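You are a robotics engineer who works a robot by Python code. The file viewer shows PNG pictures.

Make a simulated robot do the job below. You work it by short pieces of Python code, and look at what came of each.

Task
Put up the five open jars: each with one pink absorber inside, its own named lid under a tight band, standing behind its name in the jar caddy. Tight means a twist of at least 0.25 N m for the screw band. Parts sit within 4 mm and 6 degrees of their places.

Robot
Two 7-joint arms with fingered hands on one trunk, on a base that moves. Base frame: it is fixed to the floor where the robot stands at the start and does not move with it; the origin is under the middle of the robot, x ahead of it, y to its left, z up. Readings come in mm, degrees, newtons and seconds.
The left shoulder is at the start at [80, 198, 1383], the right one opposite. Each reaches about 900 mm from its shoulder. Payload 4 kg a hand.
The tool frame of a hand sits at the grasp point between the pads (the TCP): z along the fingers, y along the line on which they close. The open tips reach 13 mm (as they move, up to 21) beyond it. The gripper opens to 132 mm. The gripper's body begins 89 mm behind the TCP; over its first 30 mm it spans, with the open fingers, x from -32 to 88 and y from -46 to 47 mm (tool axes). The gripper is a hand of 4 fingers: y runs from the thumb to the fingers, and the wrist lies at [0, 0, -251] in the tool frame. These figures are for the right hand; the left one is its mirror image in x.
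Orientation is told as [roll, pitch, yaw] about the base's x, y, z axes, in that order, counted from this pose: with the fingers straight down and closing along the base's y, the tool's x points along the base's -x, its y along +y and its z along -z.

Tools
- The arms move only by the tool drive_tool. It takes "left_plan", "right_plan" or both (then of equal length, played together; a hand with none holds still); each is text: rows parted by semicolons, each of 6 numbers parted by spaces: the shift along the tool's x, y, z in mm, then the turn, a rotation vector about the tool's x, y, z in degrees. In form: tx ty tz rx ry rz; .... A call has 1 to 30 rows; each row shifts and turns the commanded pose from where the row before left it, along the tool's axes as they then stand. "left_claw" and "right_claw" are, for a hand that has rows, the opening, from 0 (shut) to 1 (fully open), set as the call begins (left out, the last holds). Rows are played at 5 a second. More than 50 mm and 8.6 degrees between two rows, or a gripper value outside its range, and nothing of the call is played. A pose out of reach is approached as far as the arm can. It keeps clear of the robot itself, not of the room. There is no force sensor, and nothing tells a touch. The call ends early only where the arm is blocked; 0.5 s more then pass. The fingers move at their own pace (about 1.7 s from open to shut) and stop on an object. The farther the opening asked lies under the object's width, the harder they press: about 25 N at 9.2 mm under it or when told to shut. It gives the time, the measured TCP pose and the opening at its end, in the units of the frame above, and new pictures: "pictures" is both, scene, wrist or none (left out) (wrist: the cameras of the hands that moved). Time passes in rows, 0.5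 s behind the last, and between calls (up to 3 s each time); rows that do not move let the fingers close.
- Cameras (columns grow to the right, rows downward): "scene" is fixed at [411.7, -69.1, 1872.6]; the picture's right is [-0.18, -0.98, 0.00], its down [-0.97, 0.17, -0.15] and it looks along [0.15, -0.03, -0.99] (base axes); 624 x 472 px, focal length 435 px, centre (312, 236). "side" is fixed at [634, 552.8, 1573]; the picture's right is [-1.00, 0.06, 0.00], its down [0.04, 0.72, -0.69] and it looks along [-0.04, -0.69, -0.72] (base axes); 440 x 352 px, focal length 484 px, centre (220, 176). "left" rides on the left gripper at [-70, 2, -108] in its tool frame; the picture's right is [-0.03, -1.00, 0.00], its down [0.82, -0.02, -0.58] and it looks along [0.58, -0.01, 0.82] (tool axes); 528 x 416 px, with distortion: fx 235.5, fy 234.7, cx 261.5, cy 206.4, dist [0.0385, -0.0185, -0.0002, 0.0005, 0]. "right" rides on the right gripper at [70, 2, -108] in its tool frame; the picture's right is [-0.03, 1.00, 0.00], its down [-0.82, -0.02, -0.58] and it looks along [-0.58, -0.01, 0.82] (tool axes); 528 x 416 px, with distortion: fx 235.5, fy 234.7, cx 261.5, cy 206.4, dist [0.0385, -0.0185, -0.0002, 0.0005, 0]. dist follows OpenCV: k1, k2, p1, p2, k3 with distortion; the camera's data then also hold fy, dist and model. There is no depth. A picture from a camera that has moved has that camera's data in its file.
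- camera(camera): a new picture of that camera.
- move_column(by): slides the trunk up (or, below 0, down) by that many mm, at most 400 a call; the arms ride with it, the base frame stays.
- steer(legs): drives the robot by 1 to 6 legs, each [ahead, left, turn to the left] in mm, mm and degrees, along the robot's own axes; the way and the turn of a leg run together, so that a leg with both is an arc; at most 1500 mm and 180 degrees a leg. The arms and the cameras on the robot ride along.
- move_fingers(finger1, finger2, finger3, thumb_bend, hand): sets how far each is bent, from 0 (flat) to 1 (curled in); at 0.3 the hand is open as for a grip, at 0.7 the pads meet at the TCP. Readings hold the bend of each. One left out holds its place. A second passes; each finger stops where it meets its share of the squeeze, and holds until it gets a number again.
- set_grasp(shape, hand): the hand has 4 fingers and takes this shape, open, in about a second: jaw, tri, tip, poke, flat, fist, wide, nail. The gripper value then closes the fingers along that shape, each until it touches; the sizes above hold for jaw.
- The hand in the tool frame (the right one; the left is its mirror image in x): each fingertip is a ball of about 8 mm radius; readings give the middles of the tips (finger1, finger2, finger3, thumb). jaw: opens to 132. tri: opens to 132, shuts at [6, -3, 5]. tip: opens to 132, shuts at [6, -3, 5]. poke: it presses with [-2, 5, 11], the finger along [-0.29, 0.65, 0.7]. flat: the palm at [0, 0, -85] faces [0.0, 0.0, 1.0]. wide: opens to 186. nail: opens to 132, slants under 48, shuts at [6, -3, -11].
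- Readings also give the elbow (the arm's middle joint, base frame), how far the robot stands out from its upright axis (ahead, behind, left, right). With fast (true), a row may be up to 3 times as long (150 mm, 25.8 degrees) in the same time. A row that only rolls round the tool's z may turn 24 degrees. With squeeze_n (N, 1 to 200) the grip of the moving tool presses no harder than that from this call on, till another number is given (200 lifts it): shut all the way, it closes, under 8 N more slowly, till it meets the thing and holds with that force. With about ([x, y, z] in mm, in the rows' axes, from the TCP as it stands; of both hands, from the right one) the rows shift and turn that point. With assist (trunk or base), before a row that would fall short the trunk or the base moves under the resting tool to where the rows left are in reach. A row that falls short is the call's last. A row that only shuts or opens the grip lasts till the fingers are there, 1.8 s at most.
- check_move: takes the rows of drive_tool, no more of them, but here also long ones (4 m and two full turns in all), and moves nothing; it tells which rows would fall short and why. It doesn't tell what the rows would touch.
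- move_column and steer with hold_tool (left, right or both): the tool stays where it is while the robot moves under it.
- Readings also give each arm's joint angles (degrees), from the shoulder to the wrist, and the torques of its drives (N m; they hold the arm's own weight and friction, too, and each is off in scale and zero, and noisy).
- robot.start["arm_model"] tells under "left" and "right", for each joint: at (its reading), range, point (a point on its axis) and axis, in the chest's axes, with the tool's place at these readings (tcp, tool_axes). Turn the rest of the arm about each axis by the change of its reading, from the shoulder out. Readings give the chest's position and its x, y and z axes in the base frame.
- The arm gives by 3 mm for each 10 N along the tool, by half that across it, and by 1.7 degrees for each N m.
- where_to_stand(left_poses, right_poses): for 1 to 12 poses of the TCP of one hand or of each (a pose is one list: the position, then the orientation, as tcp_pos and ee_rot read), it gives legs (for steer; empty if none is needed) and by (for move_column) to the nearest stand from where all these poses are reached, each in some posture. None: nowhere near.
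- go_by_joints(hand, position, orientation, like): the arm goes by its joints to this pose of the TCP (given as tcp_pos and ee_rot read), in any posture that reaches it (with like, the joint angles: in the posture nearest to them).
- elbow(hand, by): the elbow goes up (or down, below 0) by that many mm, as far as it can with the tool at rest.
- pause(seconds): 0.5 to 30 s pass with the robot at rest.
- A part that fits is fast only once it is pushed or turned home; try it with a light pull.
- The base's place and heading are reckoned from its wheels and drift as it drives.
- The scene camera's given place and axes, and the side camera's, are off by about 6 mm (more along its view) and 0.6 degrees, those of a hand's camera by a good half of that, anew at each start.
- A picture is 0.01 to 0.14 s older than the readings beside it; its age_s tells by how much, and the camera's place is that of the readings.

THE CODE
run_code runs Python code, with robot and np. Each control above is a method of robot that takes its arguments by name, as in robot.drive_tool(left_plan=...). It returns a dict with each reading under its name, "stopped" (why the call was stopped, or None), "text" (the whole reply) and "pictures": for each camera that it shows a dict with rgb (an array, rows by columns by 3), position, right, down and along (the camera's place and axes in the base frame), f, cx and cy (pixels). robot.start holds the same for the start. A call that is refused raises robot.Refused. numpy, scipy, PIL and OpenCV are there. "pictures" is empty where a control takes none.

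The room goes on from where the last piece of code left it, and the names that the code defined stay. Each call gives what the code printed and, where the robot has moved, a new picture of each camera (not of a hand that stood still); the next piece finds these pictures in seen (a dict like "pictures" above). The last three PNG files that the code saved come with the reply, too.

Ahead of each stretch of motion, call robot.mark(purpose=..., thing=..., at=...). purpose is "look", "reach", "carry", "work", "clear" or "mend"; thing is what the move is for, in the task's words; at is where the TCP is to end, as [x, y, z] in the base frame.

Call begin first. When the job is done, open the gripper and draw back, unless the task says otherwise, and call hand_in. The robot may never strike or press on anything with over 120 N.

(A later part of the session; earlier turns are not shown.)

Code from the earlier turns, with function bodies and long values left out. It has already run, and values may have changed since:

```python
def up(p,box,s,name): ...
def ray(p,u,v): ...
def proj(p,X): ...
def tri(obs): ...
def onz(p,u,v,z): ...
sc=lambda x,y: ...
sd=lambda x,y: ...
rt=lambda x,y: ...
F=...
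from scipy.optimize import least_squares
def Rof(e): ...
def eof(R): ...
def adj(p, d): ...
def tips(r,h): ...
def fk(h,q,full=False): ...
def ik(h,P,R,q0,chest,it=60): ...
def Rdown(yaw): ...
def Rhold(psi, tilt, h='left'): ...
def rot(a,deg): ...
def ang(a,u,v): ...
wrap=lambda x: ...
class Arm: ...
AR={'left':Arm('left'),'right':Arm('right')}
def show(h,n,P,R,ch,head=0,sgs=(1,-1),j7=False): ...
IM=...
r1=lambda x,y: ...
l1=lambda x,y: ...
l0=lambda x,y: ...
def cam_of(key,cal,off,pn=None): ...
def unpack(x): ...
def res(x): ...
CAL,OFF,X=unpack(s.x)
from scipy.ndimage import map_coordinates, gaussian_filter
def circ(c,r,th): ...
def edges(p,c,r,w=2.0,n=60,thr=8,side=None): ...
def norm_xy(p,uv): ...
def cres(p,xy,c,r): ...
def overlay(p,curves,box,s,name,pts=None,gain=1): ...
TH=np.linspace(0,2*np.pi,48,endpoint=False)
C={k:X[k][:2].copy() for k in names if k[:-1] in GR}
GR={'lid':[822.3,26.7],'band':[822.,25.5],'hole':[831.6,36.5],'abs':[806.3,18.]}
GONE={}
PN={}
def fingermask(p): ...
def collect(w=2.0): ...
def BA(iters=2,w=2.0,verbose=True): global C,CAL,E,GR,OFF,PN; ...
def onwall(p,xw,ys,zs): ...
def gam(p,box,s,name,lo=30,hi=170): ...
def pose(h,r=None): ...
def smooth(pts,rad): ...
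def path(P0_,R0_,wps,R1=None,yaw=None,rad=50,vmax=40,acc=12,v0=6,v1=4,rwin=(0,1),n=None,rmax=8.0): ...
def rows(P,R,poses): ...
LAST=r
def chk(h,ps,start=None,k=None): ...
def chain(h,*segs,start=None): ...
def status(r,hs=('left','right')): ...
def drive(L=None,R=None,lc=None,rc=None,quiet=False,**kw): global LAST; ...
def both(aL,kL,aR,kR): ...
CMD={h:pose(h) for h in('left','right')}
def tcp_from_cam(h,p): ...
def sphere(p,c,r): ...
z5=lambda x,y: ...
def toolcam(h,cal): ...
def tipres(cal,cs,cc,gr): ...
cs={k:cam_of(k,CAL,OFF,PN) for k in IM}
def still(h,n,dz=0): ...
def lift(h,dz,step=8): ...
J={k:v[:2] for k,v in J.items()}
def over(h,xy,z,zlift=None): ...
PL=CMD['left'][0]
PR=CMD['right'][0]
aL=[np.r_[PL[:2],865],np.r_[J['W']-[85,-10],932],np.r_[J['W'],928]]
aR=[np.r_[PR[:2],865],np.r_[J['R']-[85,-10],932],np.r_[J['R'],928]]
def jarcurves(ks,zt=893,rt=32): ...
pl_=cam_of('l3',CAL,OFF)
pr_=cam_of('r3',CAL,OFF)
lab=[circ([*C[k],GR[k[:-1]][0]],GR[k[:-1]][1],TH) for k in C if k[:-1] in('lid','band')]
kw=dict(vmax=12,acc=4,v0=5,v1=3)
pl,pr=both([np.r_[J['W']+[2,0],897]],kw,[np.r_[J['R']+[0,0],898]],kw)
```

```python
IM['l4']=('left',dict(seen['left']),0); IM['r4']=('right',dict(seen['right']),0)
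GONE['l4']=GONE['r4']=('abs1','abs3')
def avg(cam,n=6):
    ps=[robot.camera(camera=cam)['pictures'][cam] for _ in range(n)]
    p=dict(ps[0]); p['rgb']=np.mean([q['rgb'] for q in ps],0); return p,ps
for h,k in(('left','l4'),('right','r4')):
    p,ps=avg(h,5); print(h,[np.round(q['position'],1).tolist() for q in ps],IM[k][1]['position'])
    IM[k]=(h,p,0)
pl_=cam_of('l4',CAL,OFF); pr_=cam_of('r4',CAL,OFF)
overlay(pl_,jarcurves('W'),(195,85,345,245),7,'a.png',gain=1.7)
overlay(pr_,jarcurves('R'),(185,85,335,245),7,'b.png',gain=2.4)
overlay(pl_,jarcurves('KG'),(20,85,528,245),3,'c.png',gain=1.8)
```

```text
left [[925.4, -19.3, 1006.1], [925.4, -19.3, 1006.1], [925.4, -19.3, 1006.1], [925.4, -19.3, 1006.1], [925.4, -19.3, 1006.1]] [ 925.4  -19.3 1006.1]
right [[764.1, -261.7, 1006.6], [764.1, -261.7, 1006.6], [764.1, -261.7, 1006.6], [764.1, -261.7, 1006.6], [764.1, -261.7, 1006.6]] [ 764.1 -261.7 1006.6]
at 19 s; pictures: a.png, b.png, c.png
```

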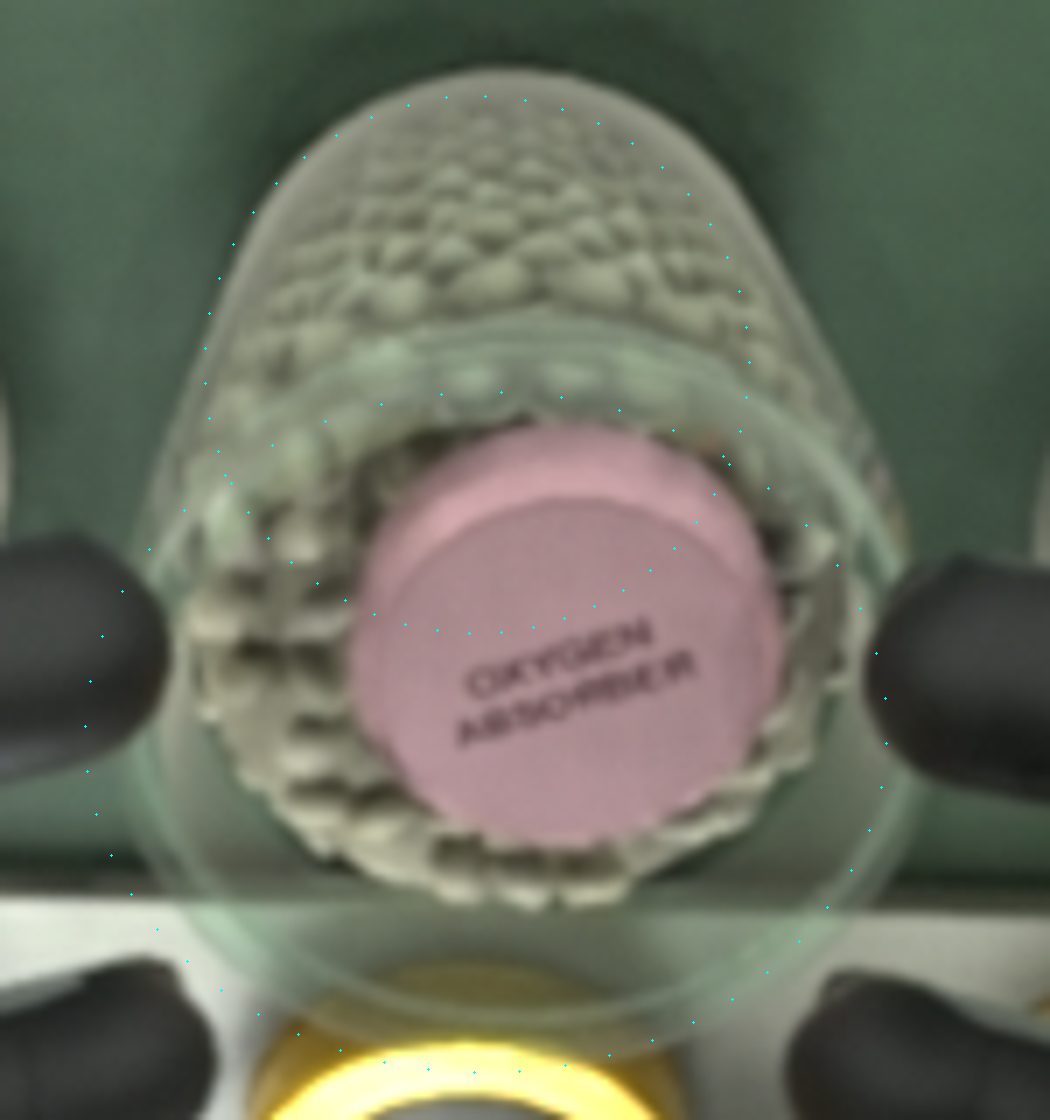

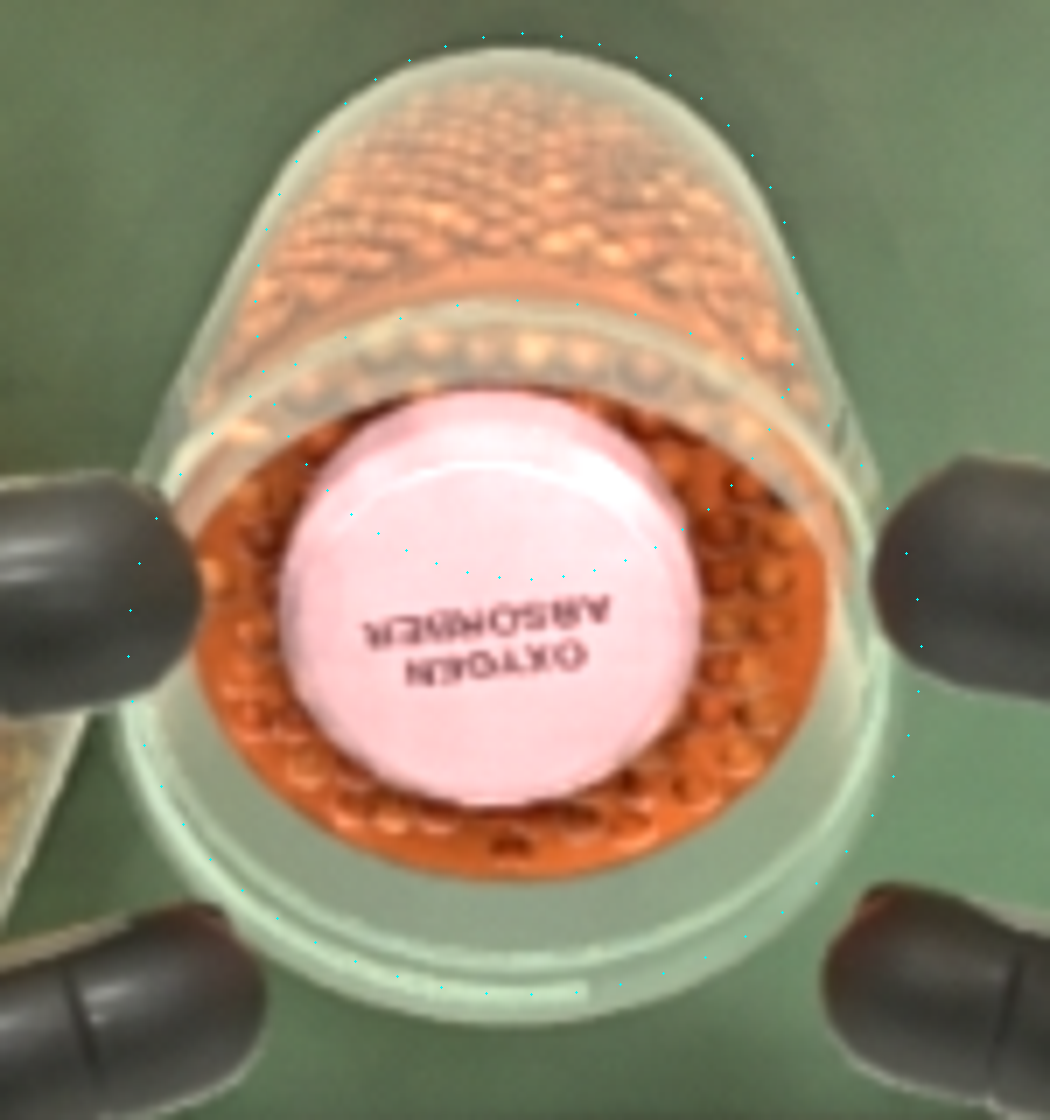

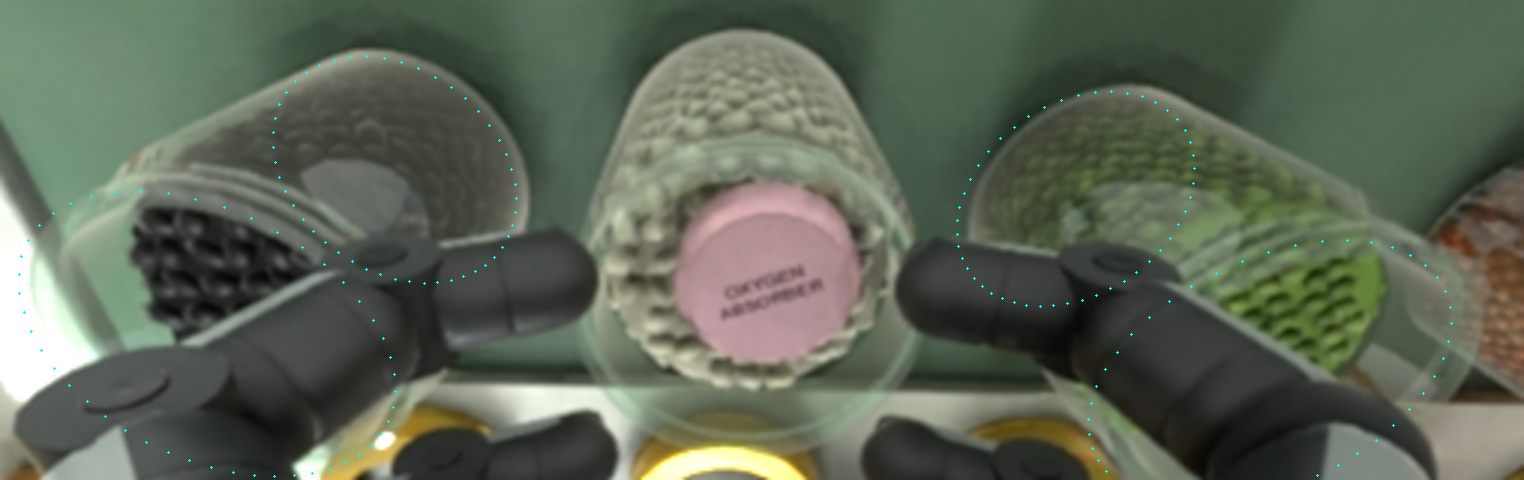

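```python
def sres(p,xy,c,r):
    def f(xy):
        d=xy[:,:1]*p['right']+xy[:,1:]*p['down']+p['along']; d=d[:,:2]/np.linalg.norm(d[:,:2],axis=1)[:,None]; e=np.array(c[:2])-p['position'][:2]
        return np.abs(d[:,0]*e[1]-d[:,1]*e[0])-r
    a=f(xy); return a/np.hypot((f(xy+[1e-4,0])-a),(f(xy+[0,1e-4])-a))*1e-4*p['f']
def line_edges(p,a,nr,t,w,thr):
    img=p['rgb'].astype(float); H,W=img.shape[:2]; s=np.arange(-w-1,w+1.01,.25); out=[]
    for i in range(len(a)):
        if not(w+2<a[i,0]<W-w-3 and w+2<a[i,1]<H-w-3): continue
        pr=0
        for k in(-1,0,1):
            q=a[i]+k*t[i]+s[:,None]*nr[i]
            pr=pr+np.stack([map_coordinates(img[...,j],[q[:,1],q[:,0]],order=1) for j in range(3)],1)/3
        g=(pr[:-6]-pr[6:]).sum(1)/1.7; ss=s[3:-3]; j=g.argmax()   # bright inside, dark outside
        if g[j]<thr or j in(0,len(g)-1): continue
        m=(np.abs(ss-ss[j])<=1.0); wt=np.clip(g-0.6*g[j],0,None)*m
        out.append(a[i]+nr[i]*(wt@ss/wt.sum()))
    return np.array(out).reshape(-1,2)
def jar_edges(p,xy,g,par,w,thr=7):
    z,r=par; v=np.array(xy)-p['position'][:2]; D=np.linalg.norm(v); a0=np.arctan2(v[1],v[0])
    if D<r+5: return np.zeros((0,2))
    if g=='jside':
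        o=[]
        for sg in(1,-1):
            th=a0+np.pi+sg*np.arccos(r/D); zs=np.linspace(812,862,12); u=np.array([np.cos(th),np.sin(th),0])
            Xs=np.c_[np.tile(np.array(xy)+r*u[:2],(12,1)),zs]; a=proj(p,Xs); t=proj(p,Xs+[0,0,1])-a; t/=np.linalg.norm(t,axis=1)[:,None]
            nr=np.c_[t[:,1],-t[:,0]]; nr*=np.sign(((proj(p,Xs+u)-a)*nr).sum(1))[:,None]; o.append(line_edges(p,a,nr,t,w,thr))
        return np.concatenate(o)
    th=a0+(np.pi+np.linspace(-1,1,22)*np.arccos(r/D)*.9 if g=='jbot' else np.linspace(-1.35,1.35,30))
    c=np.r_[xy,z]; a=proj(p,circ(c,r,th)); t=proj(p,circ(c,r,th+.01))-a; t/=np.linalg.norm(t,axis=1)[:,None]
    nr=np.c_[t[:,1],-t[:,0]]; nr*=np.sign(((proj(p,circ(c,r+1,th))-a)*nr).sum(1))[:,None]
    return line_edges(p,a,nr,t,w,thr)
JP={'jtop':[893.,31.],'jbot':[803.,34.],'jside':[0,34.]}
J['W']=np.array([856.,-23.]);J['K']=np.array([849.5,75.]);J['G']=np.array([846.,-127.]);J['R']=np.array([836.,-266.]);J['Y']=np.array([873.,-362.])
USE={'sc0':'KWGRY','sd0':'KWGRY','l3':'KWG','r3':'GRY','l4':'KWG','r4':'GRY','r1':'RY'}
def jcollect(USE,cs,w):
    JE=[]
    for key,ks in USE.items():
        p=cs[key]; wr='dist' in p; mk=fingermask(p) if wr else None
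        for k in ks:
            for g in JP:
                e=jar_edges(p,J[k],g,JP[g],w if wr else min(w,1.5))
                if wr and len(e): e=e[mk[e[:,1].astype(int),e[:,0].astype(int)]==0]
                if len(e)>=4: JE.append((key,k,g,norm_xy(p,e),e))
    return JE
def jr(p,xy,c,g,par): return sres(p,xy,c,par[1]) if g=='jside' else cres(p,xy,np.r_[c,par[0]],par[1])
rob=lambda e:np.sign(e)*np.sqrt(np.log1p(e*e))
def jfit(w):
    global J,JP,JE,JS
    cs={k:cam_of(k,CAL,OFF,PN) for k in USE}; JE=jcollect(USE,cs,w); ks=list(J); wk=[k for k in USE]
    def un(x): return {k:x[2*i:2*i+2] for i,k in enumerate(ks)},{'jtop':x[10:12],'jbot':x[12:14],'jside':[0,x[14]]},{k:x[15+3*i:18+3*i] for i,k in enumerate(wk)}
    def rs(x):
        j,jp,sh=un(x); o=[]
        for key,k,g,xy,_ in JE:
            p=dict(cs[key]); p['position']=p['position']+sh[key]; o.append(rob(jr(p,xy,j[k],g,jp[g])/.4)*.5)
        return np.concatenate(o+[sh[k]/.8 for k in wk]+[[(jp['jbot'][0]-803)/1.5]])
    s=least_squares(rs,np.concatenate([J[k] for k in ks]+[JP['jtop'],JP['jbot'],[JP['jside'][1]],np.zeros(3*len(wk))]))
    J,JP,JS=un(s.x); print({k:v.round(1).tolist() for k,v in J.items()},{k:np.round(v,1).tolist() for k,v in JP.items()},{k:v.round(1).tolist() for k,v in JS.items()})
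for w in(4,3,2.5): jfit(w)
def jshow(key,ks,box,s,name,gain=1.8):
    p=cam_of(key,CAL,OFF,PN); p['position']=p['position']+JS.get(key,0)
    cur=[c for k in ks for c in(circ([*J[k],JP['jtop'][0]],JP['jtop'][1],TH),circ([*J[k],JP['jbot'][0]],JP['jbot'][1],TH))]
    pts=[e for kk,_,_,_,e in JE if kk==key]
    overlay(p,cur,box,s,name,np.concatenate(pts) if pts else None,gain)
jshow('l4','KWG',(20,85,528,245),3,'a.png'); jshow('r4','YRG',(60,85,528,255),3,'b.png',2.4); jshow('sc0','KWGRY',(190,75,415,165),6,'c.png')
```

```text
{'G': [844.6, -125.7], 'K': [848.2, 76.5], 'R': [834.8, -266.3], 'W': [856.0, -20.9], 'Y': [873.1, -361.4]} {'jtop': [893.1, 31.8], 'jbot': [802.8, 35.4], 'jside': [0.0, 35.4]} {'sc0': [-0.1, -0.6, -0.3], 'sd0': [-0.0, 0.1, -0.4], 'l3': [-0.2, -0.1, -0.1], 'r3': [-0.5, 0.1, -0.1], 'l4': [1.0, 1.3, 1.0], 'r4': [-0.2, -0.4, -0.2], 'r1': [0.0, -0.4, 0.0]}
{'G': [844.5, -125.7], 'K': [848.0, 76.8], 'R': [834.8, -266.2], 'W': [855.9, -20.7], 'Y': [873.0, -361.3]} {'jtop': [893.7, 31.8], 'jbot': [803.0, 35.4], 'jside': [0.0, 35.4]} {'sc0': [-0.0, -0.6, -0.2], 'sd0': [-0.1, 0.0, -0.1], 'l3': [-0.3, 0.1, 0.2], 'r3': [-0.7, 0.4, 0.2], 'l4': [1.2, 0.5, 0.0], 'r4': [-0.1, -0.2, -0.1], 'r1': [0.1, -0.3, 0.0]}
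{'G': [844.8, -125.5], 'K': [848.5, 77.0], 'R': [835.1, -266.1], 'W': [856.3, -20.6], 'Y': [873.4, -361.2]} {'jtop': [893.5, 31.8], 'jbot': [802.8, 35.4], 'jside': [0.0, 35.4]} {'sc0': [0.2, -0.5, -0.0], 'sd0': [0.2, 0.3, -0.1], 'l3': [0.1, 0.2, 0.1], 'r3': [-0.5, 0.4, 0.2], 'l4': [-0.0, 0.0, -0.0], 'r4': [-0.1, -0.1, -0.1], 'r1': [0.1, -0.2, 0.0]}
at 19 s; pictures: a.png, b.png, c.png
```

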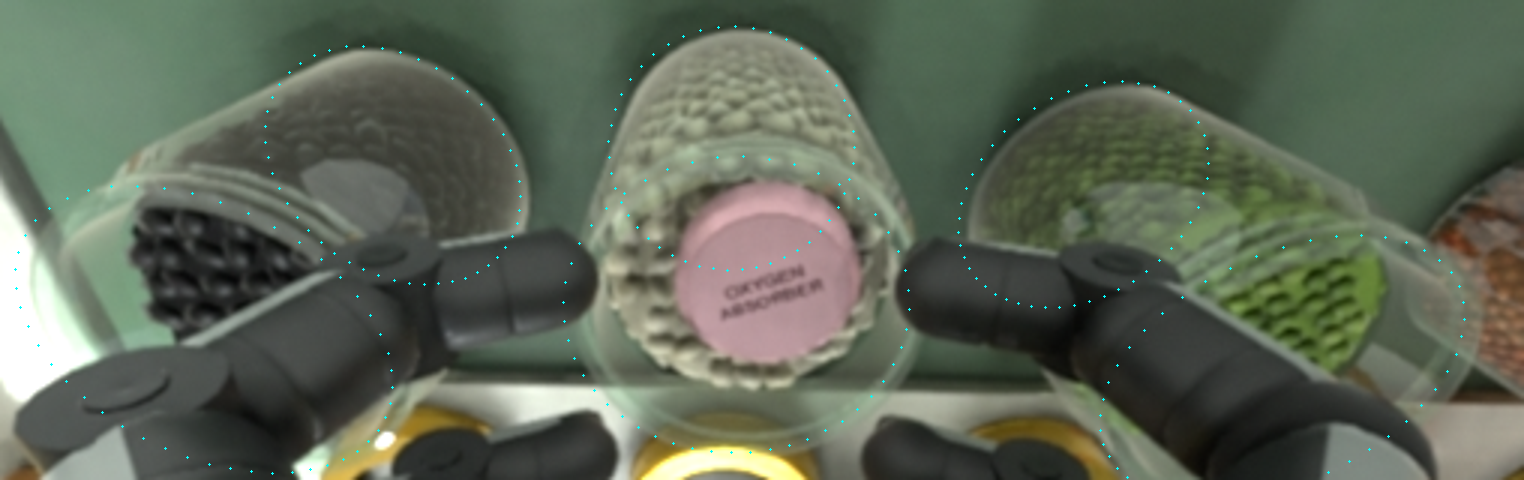

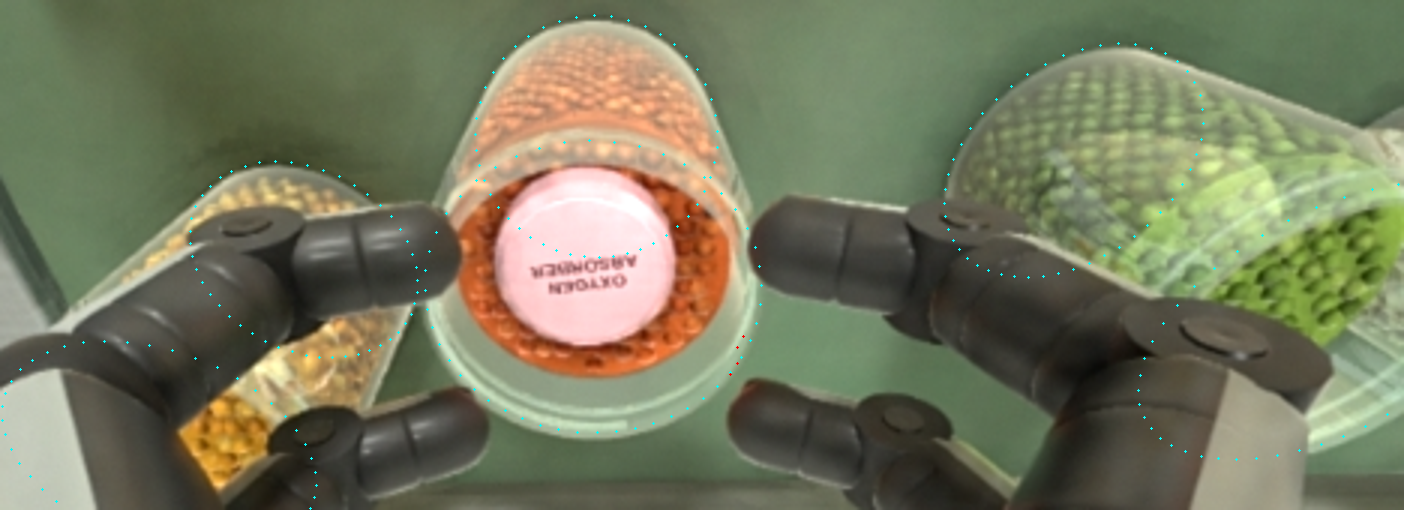

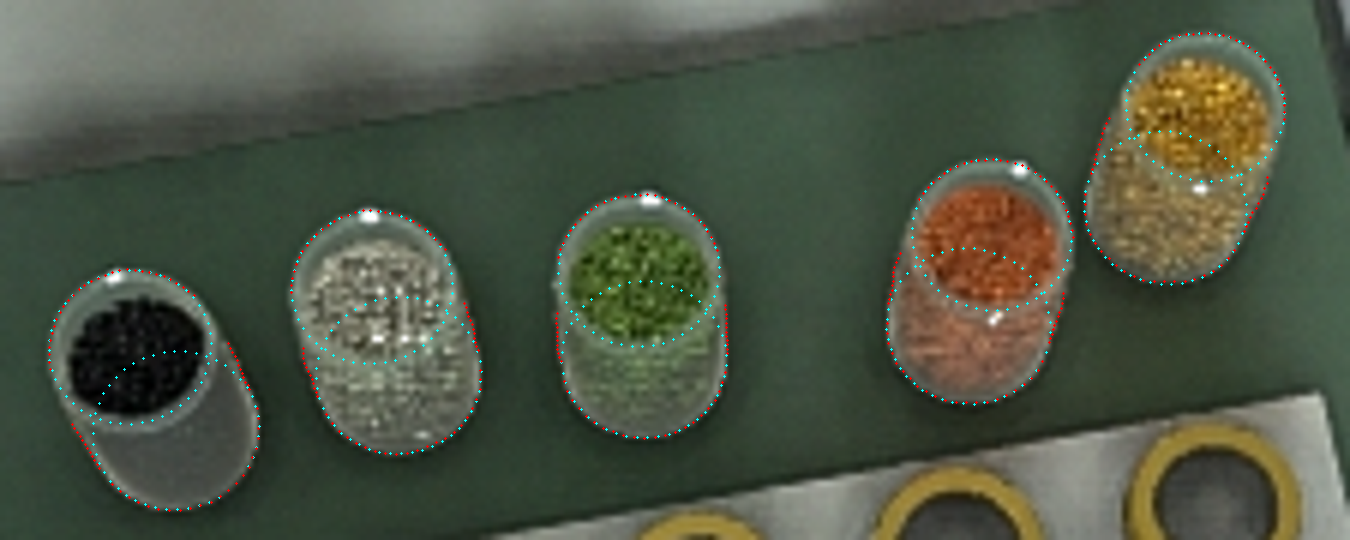

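```python
def line_edges(p,a,nr,t,w,thr):
    img=p['rgb'].astype(float); H,W=img.shape[:2]; s=np.arange(-w-2,w+2.01,.25); out=[]
    for i in range(len(a)):
        if not(w+3<a[i,0]<W-w-4 and w+3<a[i,1]<H-w-4): continue
        pr=0
        for k in(-1.5,-.5,.5,1.5):
            q=a[i]+k*t[i]+s[:,None]*nr[i]
            pr=pr+np.stack([map_coordinates(img[...,j],[q[:,1],q[:,0]],order=1) for j in range(3)],1)/4
        g=(pr[:-6]-pr[6:]).sum(1)/1.7; ss=s[3:-3]; g2=np.where(abs(ss)<=w,g,-1)
        c=[j for j in range(1,len(g)-1) if g2[j]>thr and g[j]>=g[j-1] and g[j]>=g[j+1] and g[j]>.6*g2.max()]
        if not c: continue
        j=c[-1]; o=pr[min(j+11,len(pr)-1)]; ins=pr[max(j-5,0)]
        if 'dist' in p and (o[1]-o[0]<0.13*o[1] or ins[1]<o[1]): continue
        m=(np.abs(ss-ss[j])<=1.0); wt=np.clip(g-0.6*g[j],0,None)*m
        out.append(a[i]+nr[i]*(wt@ss/wt.sum()))
    return np.array(out).reshape(-1,2)
def jcollect(USE,cs,w):
    JE=[]
    for key,ks in USE.items():
        p=dict(cs[key]); wr='dist' in p; p['position']=p['position']+JS.get(key,0)
        for k in ks:
            for g in JP:
                e=jar_edges(p,J[k],g,JP[g],w if wr else min(w,1.5),4 if wr else 7)
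                if len(e)>=3: JE.append((key,k,g,norm_xy(p,e),e))
    return JE
USE={'sc0':'KWGRY','l3':'KWG','r3':'GRY','l4':'KWG','r4':'GRY','r1':'RY'}
for w in(5,4,3,2.5): jfit(w)
jshow('l4','KWG',(20,85,528,245),3,'a.png'); jshow('r4','YRG',(60,85,528,255),3,'b.png',2.4); jshow('l3','KWG',(60,70,528,240),3,'c.png')
```

```text
{'G': [844.7, -126.2], 'K': [848.5, 75.9], 'R': [835.2, -266.9], 'W': [856.3, -21.4], 'Y': [873.7, -361.9]} {'jtop': [894.6, 31.5], 'jbot': [803.2, 35.2], 'jside': [0.0, 35.2]} {'sc0': [0.6, -1.3, -0.0], 'l3': [-0.5, 0.2, -0.3], 'r3': [-0.2, 0.6, 0.4], 'l4': [0.6, 1.8, 0.1], 'r4': [-0.9, -0.5, -0.4], 'r1': [0.5, -0.9, 0.2]}
{'G': [844.7, -126.2], 'K': [848.6, 75.9], 'R': [835.2, -266.9], 'W': [856.3, -21.4], 'Y': [873.7, -361.9]} {'jtop': [894.6, 31.6], 'jbot': [803.2, 35.2], 'jside': [0.0, 35.2]} {'sc0': [0.6, -1.3, 0.0], 'l3': [-0.5, 0.2, -0.3], 'r3': [-0.2, 0.6, 0.4], 'l4': [0.6, 1.8, 0.0], 'r4': [-0.9, -0.5, -0.4], 'r1': [0.5, -0.9, 0.2]}
{'G': [844.7, -126.2], 'K': [848.6, 75.9], 'R': [835.3, -266.9], 'W': [856.3, -21.4], 'Y': [873.7, -361.9]} {'jtop': [894.6, 31.5], 'jbot': [803.2, 35.2], 'jside': [0.0, 35.2]} {'sc0': [0.6, -1.3, -0.0], 'l3': [-0.5, 0.2, -0.2], 'r3': [-0.2, 0.6, 0.4], 'l4': [0.6, 1.8, 0.0], 'r4': [-0.9, -0.5, -0.4], 'r1': [0.5, -0.9, 0.2]}
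{'G': [844.7, -126.2], 'K': [848.6, 75.9], 'R': [835.3, -266.9], 'W': [856.3, -21.4], 'Y': [873.7, -361.9]} {'jtop': [894.6, 31.5], 'jbot': [803.2, 35.2], 'jside': [0.0, 35.2]} {'sc0': [0.6, -1.3, -0.0], 'l3': [-0.5, 0.2, -0.3], 'r3': [-0.2, 0.6, 0.4], 'l4': [0.6, 1.8, 0.0], 'r4': [-0.9, -0.5, -0.4], 'r1': [0.5, -0.9, 0.2]}
at 19 s; pictures: a.png, b.png, c.png
```

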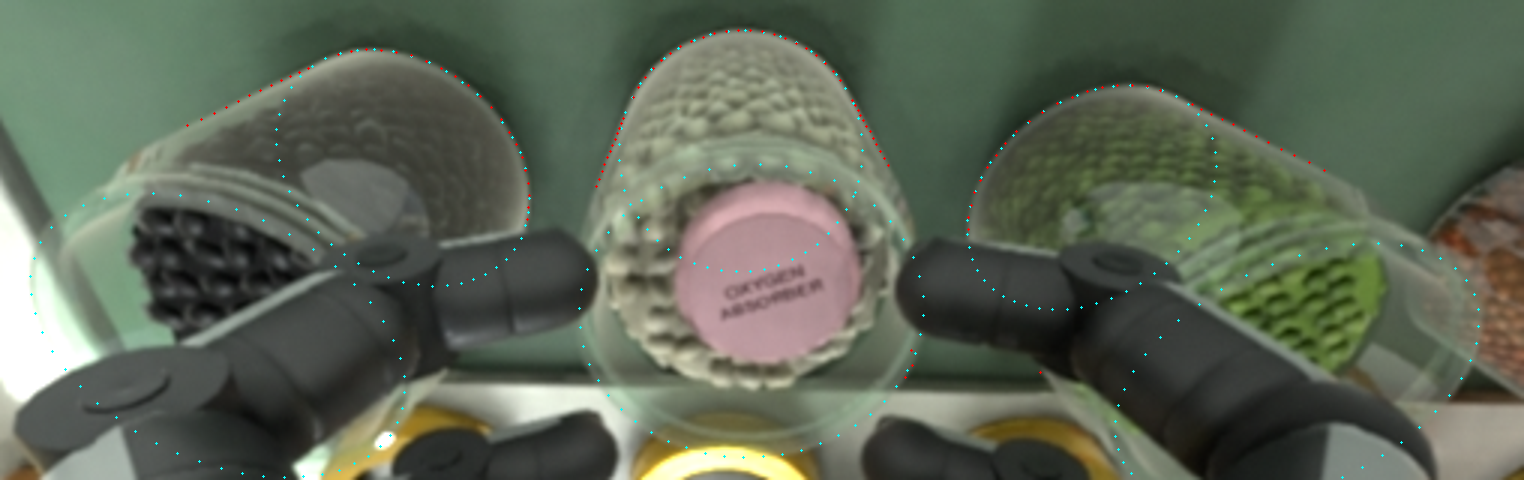

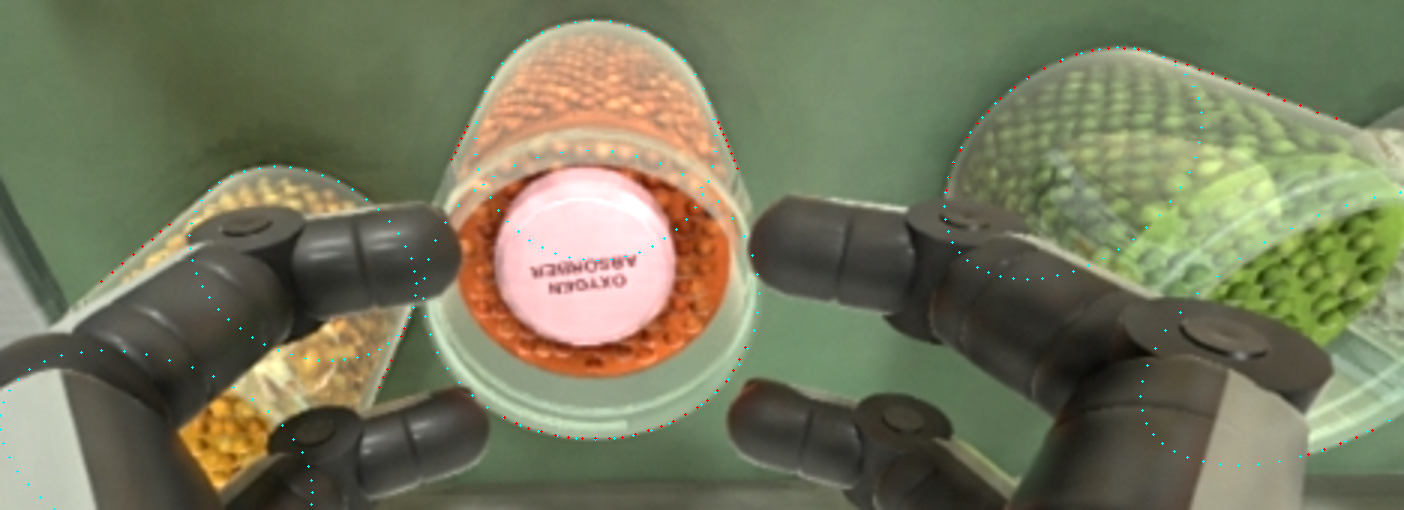

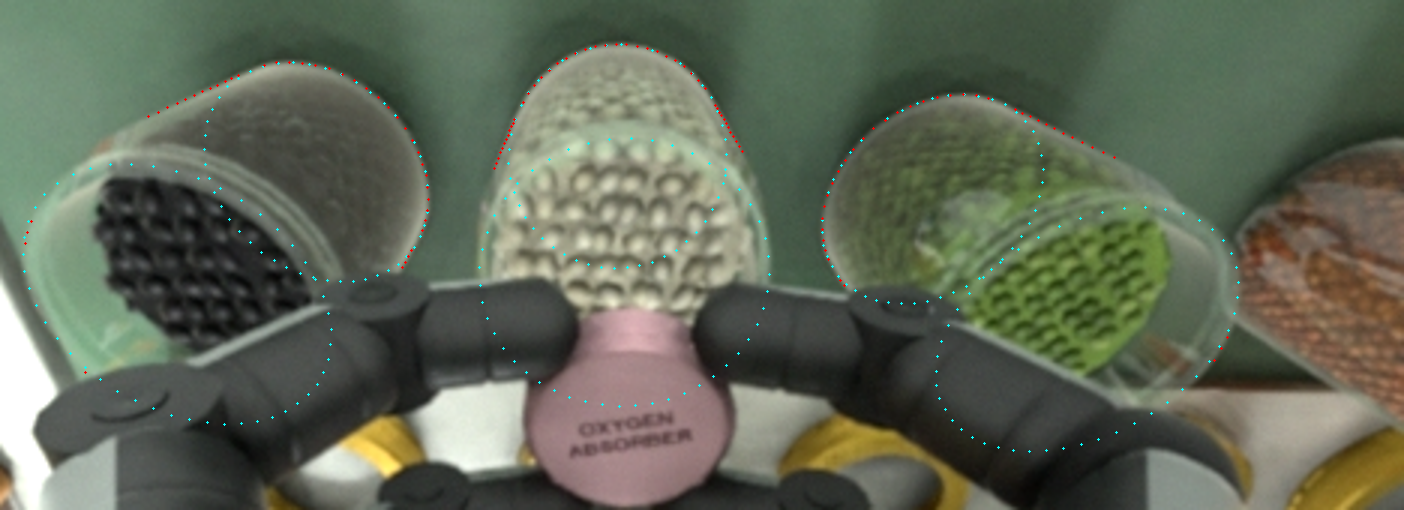

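```python
tL=np.r_[C['abs0'],797.3]; tR=np.r_[C['abs4'],797.2]
PL=CMD['left'][0]; PR=CMD['right'][0]
aL=[PL+[-5,0,28],np.r_[760,20,925],np.r_[tL[:2],885],tL]
aR=[PR+[-5,0,28],np.r_[745,-290,925],np.r_[tR[:2],885],tR]
kw=dict(vmax=38,acc=7,rad=[15,50,45],v1=2.5)
pl,pr=both(aL,dict(R1=Rdown(15),rwin=(.1,.75),**kw),aR,dict(R1=Rdown(0),**kw)); a=chk('left',pl); b=chk('right',pr)
if 'every row' in a and 'every row' in b:
    robot.mark(purpose="reach",thing="pink absorbers",at=tL.tolist())
    r=drive(pl,pr)
```

```text
left 17 1 every row is in reach
right 17 1 every row is in reach
NOTE ["left joints allow a turn about the tool's z of: [10.0, -330.0]", "right joints allow a turn about the tool's z of: [160.0, -60.0]", "stopped in row 13 (left hand): the arm was blocked (arm near the robot's body); the commanded pose is now the measured one"]
t 22.5 stopped stopped in row 13 (left hand): the arm was blocked (arm near the robot's body); the commanded pose is now the measured one chest [196.9, -117.3, 1344.5]
  left [575.2, 125.7, 891.6] [-0.3, -0.2, 14.4] err [35.4, -16.9, 94.3] [-0.24, -0.27, -0.6] w 43.6 
    q [9.1, -37.1, 61.7, 85.5, 125.5, 141.3, -139.3] tq [-0.73, 5.2, 8.84, 7.21, -0.02, -0.1, -0.22] 
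    tips [[-18.7, 30.5, -9.6], [18.4, 30.1, -11.2], [17.8, -31.8, -10.3], [-18.5, -30.8, -11.0]]
  right [572.4, -349.1, 884.0] [0.0, -0.2, 0.3] err [21.9, 8.8, 86.8] [0.0, -0.2, 0.3] w 44.0 
    q [6.6, -41.2, 67.4, 80.3, 129.9, 134.7, 32.8] tq [0.04, 3.19, 8.85, 7.68, -0.13, 0.11, 0.02] 
    tips [[18.9, 31.0, -10.9], [-18.5, 29.7, -11.3], [-18.2, -30.1, -10.0], [18.9, -30.0, -10.7]]
Traceback (most recent call last):
  File "code26", line 10, in <module>
    r=drive(pl,pr)
  File "code15", line 24, in drive
    raise RuntimeError('stopped: '+str(r['stopped']))
RuntimeError: stopped: stopped in row 13 (left hand): the arm was blocked (arm near the robot's body); the commanded pose is now the measured one
at 22 s; pictures: scene, right, left, side
```

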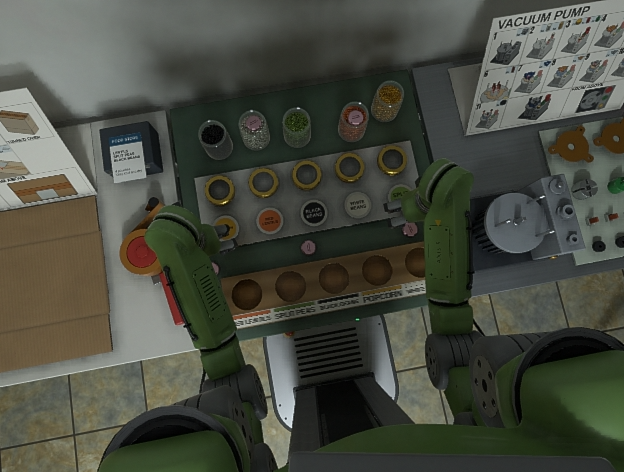

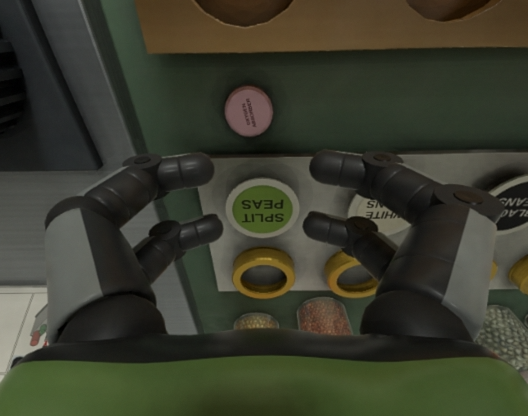

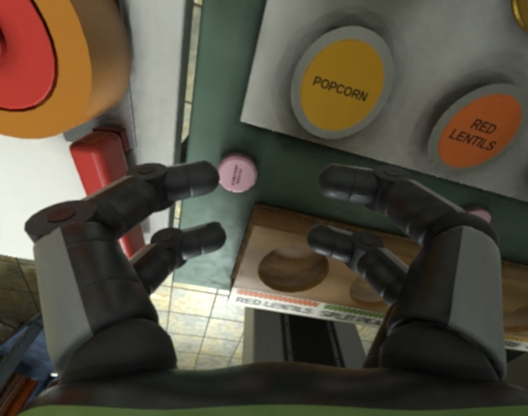

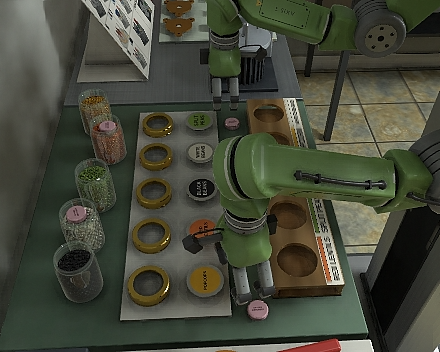

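```python
ch=np.array(LAST['chest position'])
for P in[CMD['left'][0],np.r_[tL[:2],845],tL]:
    Q=AR['left'].sols(P,Rdown(15),ch,step=4); Q=Q[Q[:,5]>0]
    print(P.round())
    for q in Q: print('  ',q.round().astype(int).tolist(),(fk('left',q,True)[2][[2,3]]+ch).round().tolist())
print(LAST['left_elbow'])
PL=CMD['left'][0]; PR=CMD['right'][0]
kw=dict(vmax=16,acc=5,rad=[20,15],v1=2.5)
pl,pr=both([PL+[-5,3,-35],np.r_[tL[:2],846],tL],dict(R1=Rdown(15),rwin=(0,.5),**kw),[PR+[-8,-3,-25],np.r_[tR[:2],846],tR],dict(R1=Rdown(0),**kw)); a=chk('left',pl); b=chk('right',pr)
```

```text
[575. 126. 892.]
   [9, -51, 86, 66, 136, 126, -128] [[148.0, 61.0, 1238.0], [272.0, 80.0, 1121.0]]
   [9, -45, 76, 74, 131, 132, -132] [[159.0, 63.0, 1226.0], [274.0, 80.0, 1100.0]]
   [9, -39, 65, 82, 126, 140, -137] [[172.0, 65.0, 1213.0], [278.0, 81.0, 1079.0]]
   [9, -31, 53, 91, 120, 148, -144] [[189.0, 67.0, 1201.0], [283.0, 81.0, 1058.0]]
   [9, -23, 38, 101, 110, 159, -153] [[211.0, 71.0, 1190.0], [290.0, 82.0, 1038.0]]
[540. 143. 845.]
   [13, -62, 92, 59, 146, 108, -123] [[131.0, 46.0, 1266.0], [244.0, 73.0, 1139.0]]
   [13, -57, 83, 67, 143, 113, -126] [[139.0, 48.0, 1253.0], [241.0, 72.0, 1118.0]]
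   [13, -51, 73, 75, 139, 119, -129] [[148.0, 50.0, 1240.0], [241.0, 72.0, 1096.0]]
   [13, -45, 61, 84, 136, 126, -133] [[161.0, 53.0, 1225.0], [241.0, 72.0, 1075.0]]
   [13, -37, 49, 93, 131, 132, -137] [[177.0, 57.0, 1211.0], [244.0, 73.0, 1054.0]]
   [13, -28, 33, 104, 126, 140, -142] [[199.0, 62.0, 1197.0], [247.0, 74.0, 1032.0]]
   [13, -15, 9, 119, 120, 148, -149] [[234.0, 71.0, 1182.0], [252.0, 75.0, 1012.0]]
[540. 143. 797.]
   [13, -59, 90, 49, 151, 97, -118] [[136.0, 48.0, 1257.0], [252.0, 75.0, 1133.0]]
   [13, -54, 81, 58, 148, 102, -120] [[143.0, 49.0, 1247.0], [247.0, 74.0, 1112.0]]
   [13, -49, 70, 68, 146, 108, -123] [[152.0, 51.0, 1235.0], [244.0, 73.0, 1091.0]]
   [13, -43, 59, 77, 143, 113, -126] [[164.0, 54.0, 1222.0], [241.0, 72.0, 1070.0]]
   [13, -36, 45, 88, 139, 119, -129] [[180.0, 58.0, 1209.0], [241.0, 72.0, 1049.0]]
   [13, -26, 28, 100, 136, 126, -133] [[203.0, 63.0, 1194.0], [241.0, 72.0, 1027.0]]
[275.4, 80.1, 1073.1]
left 9 1 every row is in reach
right 9 1 every row is in reach
at 22 s; pictures: scene, side
```

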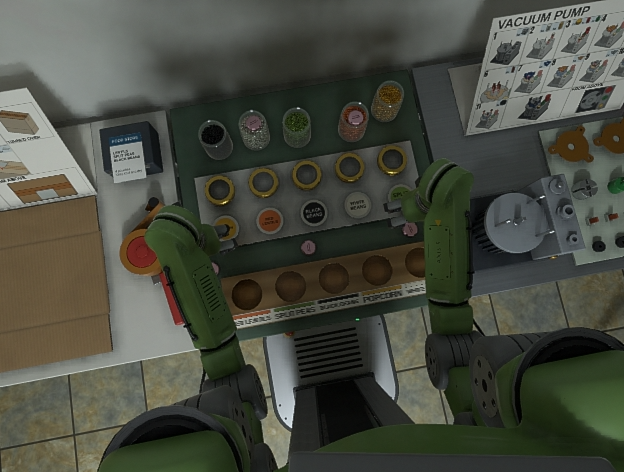

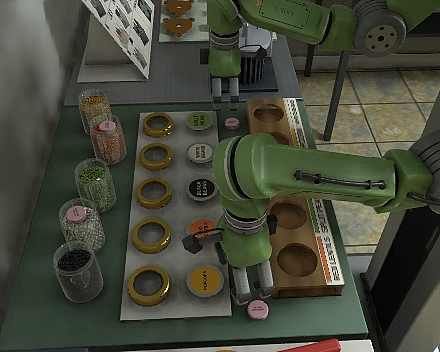

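```python
IM['l5']=('left',dict(seen['left']),0); IM['r5']=('right',dict(seen['right']),0); GONE['l5']=GONE['r5']=('abs1','abs3')
robot.mark(purpose="reach",thing="pink absorbers",at=tL.tolist())
r=drive(pl,pr)
```

```text
NOTE ["left joints allow a turn about the tool's z of: [30.0, -330.0]", "right joints allow a turn about the tool's z of: [150.0, -30.0]", "stopped in row 4 (right hand): the arm was blocked (arm near the robot's body); the commanded pose is now the measured one"]
t 24.1 stopped stopped in row 4 (right hand): the arm was blocked (arm near the robot's body); the commanded pose is now the measured one chest [194.2, -115.8, 1341.2]
  left [566.5, 128.7, 861.8] [-0.3, -0.2, 14.9] err [26.7, -13.9, 64.5] [-0.24, -0.27, -0.1] w 43.6 
    q [9.9, -36.2, 56.3, 86.9, 129.5, 135.8, -135.7] tq [0.06, 4.78, 8.36, 6.95, 0.06, -0.2, -0.25] 
    tips [[-18.7, 30.5, -9.6], [18.4, 30.1, -11.2], [17.8, -31.8, -10.3], [-18.5, -30.8, -11.0]]
  right [563.3, -354.0, 860.6] [0.0, -0.3, 0.3] err [12.8, 3.9, 63.4] [0.0, -0.3, 0.3] w 44.0 
    q [7.6, -40.6, 62.2, 83.1, 132.0, 131.6, 33.9] tq [-0.03, 2.93, 8.79, 7.61, -0.12, 0.09, 0.02] 
    tips [[18.9, 31.0, -10.9], [-18.5, 29.7, -11.3], [-18.2, -30.1, -10.0], [18.9, -30.0, -10.7]]
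Traceback (most recent call last):
  File "code28", line 4, in <module>
    r=drive(pl,pr)
  File "code15", line 24, in drive
    raise RuntimeError('stopped: '+str(r['stopped']))
RuntimeError: stopped: stopped in row 4 (right hand): the arm was blocked (arm near the robot's body); the commanded pose is now the measured one
at 24 s; pictures: scene, right, left, side
```

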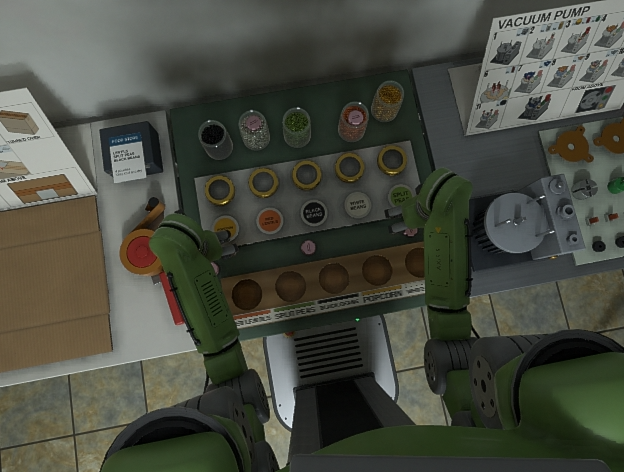

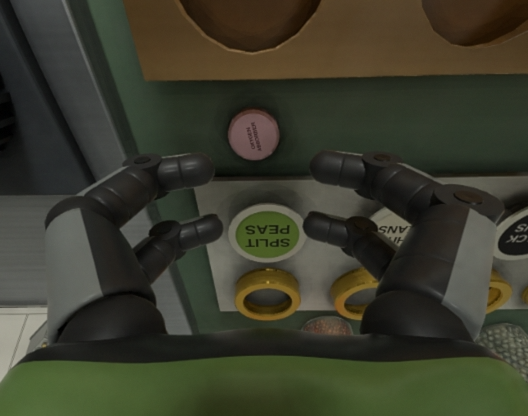

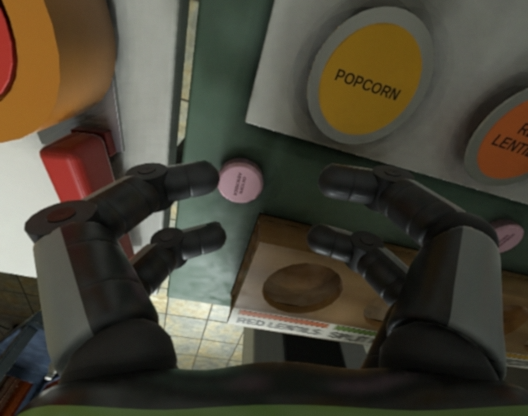

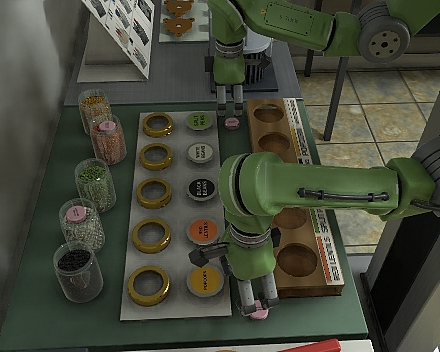

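```python
robot.mark(purpose="mend",thing="pink absorbers",at=tL.tolist())
r=robot.elbow(hand='left',by=-50); print(r['stopped'],r['left_elbow'],r['left_joint angles'])
r=robot.elbow(hand='right',by=-35); print(r['stopped'],r['right_elbow'],r['right_joint angles'])
LAST=r; status(r)
CMD={h:pose(h) for h in('left','right')}
kw=dict(vmax=14,acc=4,rad=[15],v1=2.5)
pl,pr=both([np.r_[tL[:2],844],tL],dict(R1=Rdown(15),rwin=(0,.5),**kw),[np.r_[tR[:2],844],tR],dict(R1=Rdown(0),rwin=(0,.5),**kw)); a=chk('left',pl); b=chk('right',pr)
```

```text
None [265.0, 80.6, 1057.2] [9.9, -35.9, 56.1, 87.5, 128.7, 136.9, -136.4]
None [259.0, -310.4, 1061.2] [7.6, -39.3, 60.3, 85.6, 129.8, 134.9, 31.7]
t 26.1 stopped None chest [193.6, -116.7, 1333.1]
  left [566.3, 128.7, 862.1] [-0.3, -0.3, 14.9] err [-0.2, 0.0, 0.3] [0.03, -0.1, 0.0] w 43.6 
    q [9.9, -37.3, 58.8, 86.1, 129.0, 136.6, -136.2] tq [-0.04, 5.18, 8.39, 6.64, 0.12, -0.23, -0.26] 
    tips [[-18.7, 30.5, -9.6], [18.4, 30.1, -11.2], [17.8, -31.8, -10.3], [-18.5, -30.8, -11.0]]
  right [563.1, -354.1, 860.8] [0.0, -0.3, 0.3] err [-0.2, -0.1, 0.2] [0.0, 0.0, 0.0] w 44.0 
    q [7.6, -39.3, 60.3, 85.6, 129.8, 134.9, 31.7] tq [-0.05, 3.02, 8.59, 7.43, -0.04, 0.02, 0.07] 
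    tips [[18.9, 31.0, -10.9], [-18.5, 29.7, -11.3], [-18.2, -30.1, -10.0], [18.9, -30.0, -10.7]]
left 8 1 every row is in reach
right 8 1 every row is in reach
at 26 s; pictures: scene, side
```

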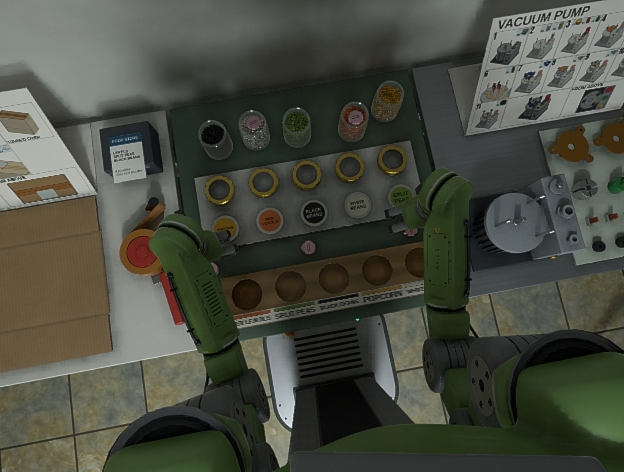

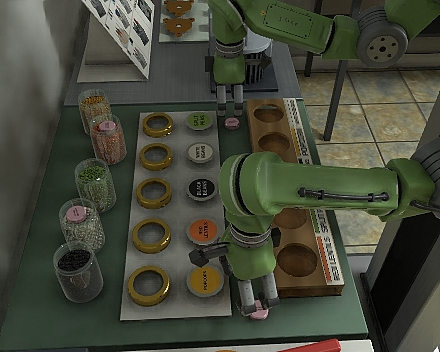

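```python
p=cam_of('l0',CAL,OFF)
for uv in[(257,184),(324,185)]: print([onz(p,*uv,z).round() for z in(250,300,350)])
for uv in[(256,360),(383,345)]: 
    o,d=ray(p,*uv); print([(o+d*(x-o[0])/d[0]).round() for x in(-120,-80,-40)])
print(robot.where_to_stand(left_poses=[[*tL,0,0,15]],right_poses=[[*tR,0,0,0]])['text'])
up(seen['scene'],(90,300,624,472),3,'a.png')
for h,P in(('left',tL),('right',tR)):
  for cz in(1333,1380,1425):
    c2=np.array([194,-116,cz]); Q=AR[h].sols(P,Rdown(0),c2,step=6); Q=Q[Q[:,5]>0]; print(h,cz,[q[:4].round().astype(int).tolist() for q in Q])
```

```text
[array([-61., 140., 250.]), array([-32., 140., 300.]), array([ -4., 140., 350.])]
[array([ -59., -143.,  250.]), array([ -31., -127.,  300.]), array([  -3., -111.,  350.])]
[array([-120.,  133.,  895.]), array([-80., 134., 911.]), array([-40., 134., 927.])]
[array([-120., -149.,  861.]), array([ -80., -129.,  880.]), array([ -40., -108.,  899.])]
legs: []
by: 0.0
left 1333 [[13, -57, 86, 55], [13, -49, 71, 69], [13, -40, 53, 84], [13, -26, 29, 100]]
left 1380 [[13, -55, 93, 35], [13, -51, 79, 50], [13, -44, 63, 65], [13, -34, 43, 82], [13, -17, 10, 104]]
left 1425 [[13, -48, 86, 29], [13, -44, 72, 45], [13, -38, 56, 61], [13, -28, 33, 80]]
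right 1333 [[9, -55, 86, 53], [9, -48, 71, 67], [9, -38, 53, 82], [9, -25, 29, 99]]
right 1380 [[9, -53, 93, 33], [9, -49, 79, 48], [9, -42, 63, 64], [9, -33, 43, 80], [9, -16, 11, 102]]
right 1425 [[9, -46, 86, 27], [9, -43, 72, 43], [9, -37, 56, 60], [9, -27, 33, 78]]
at 26 s; pictures: scene, side, a.png
```

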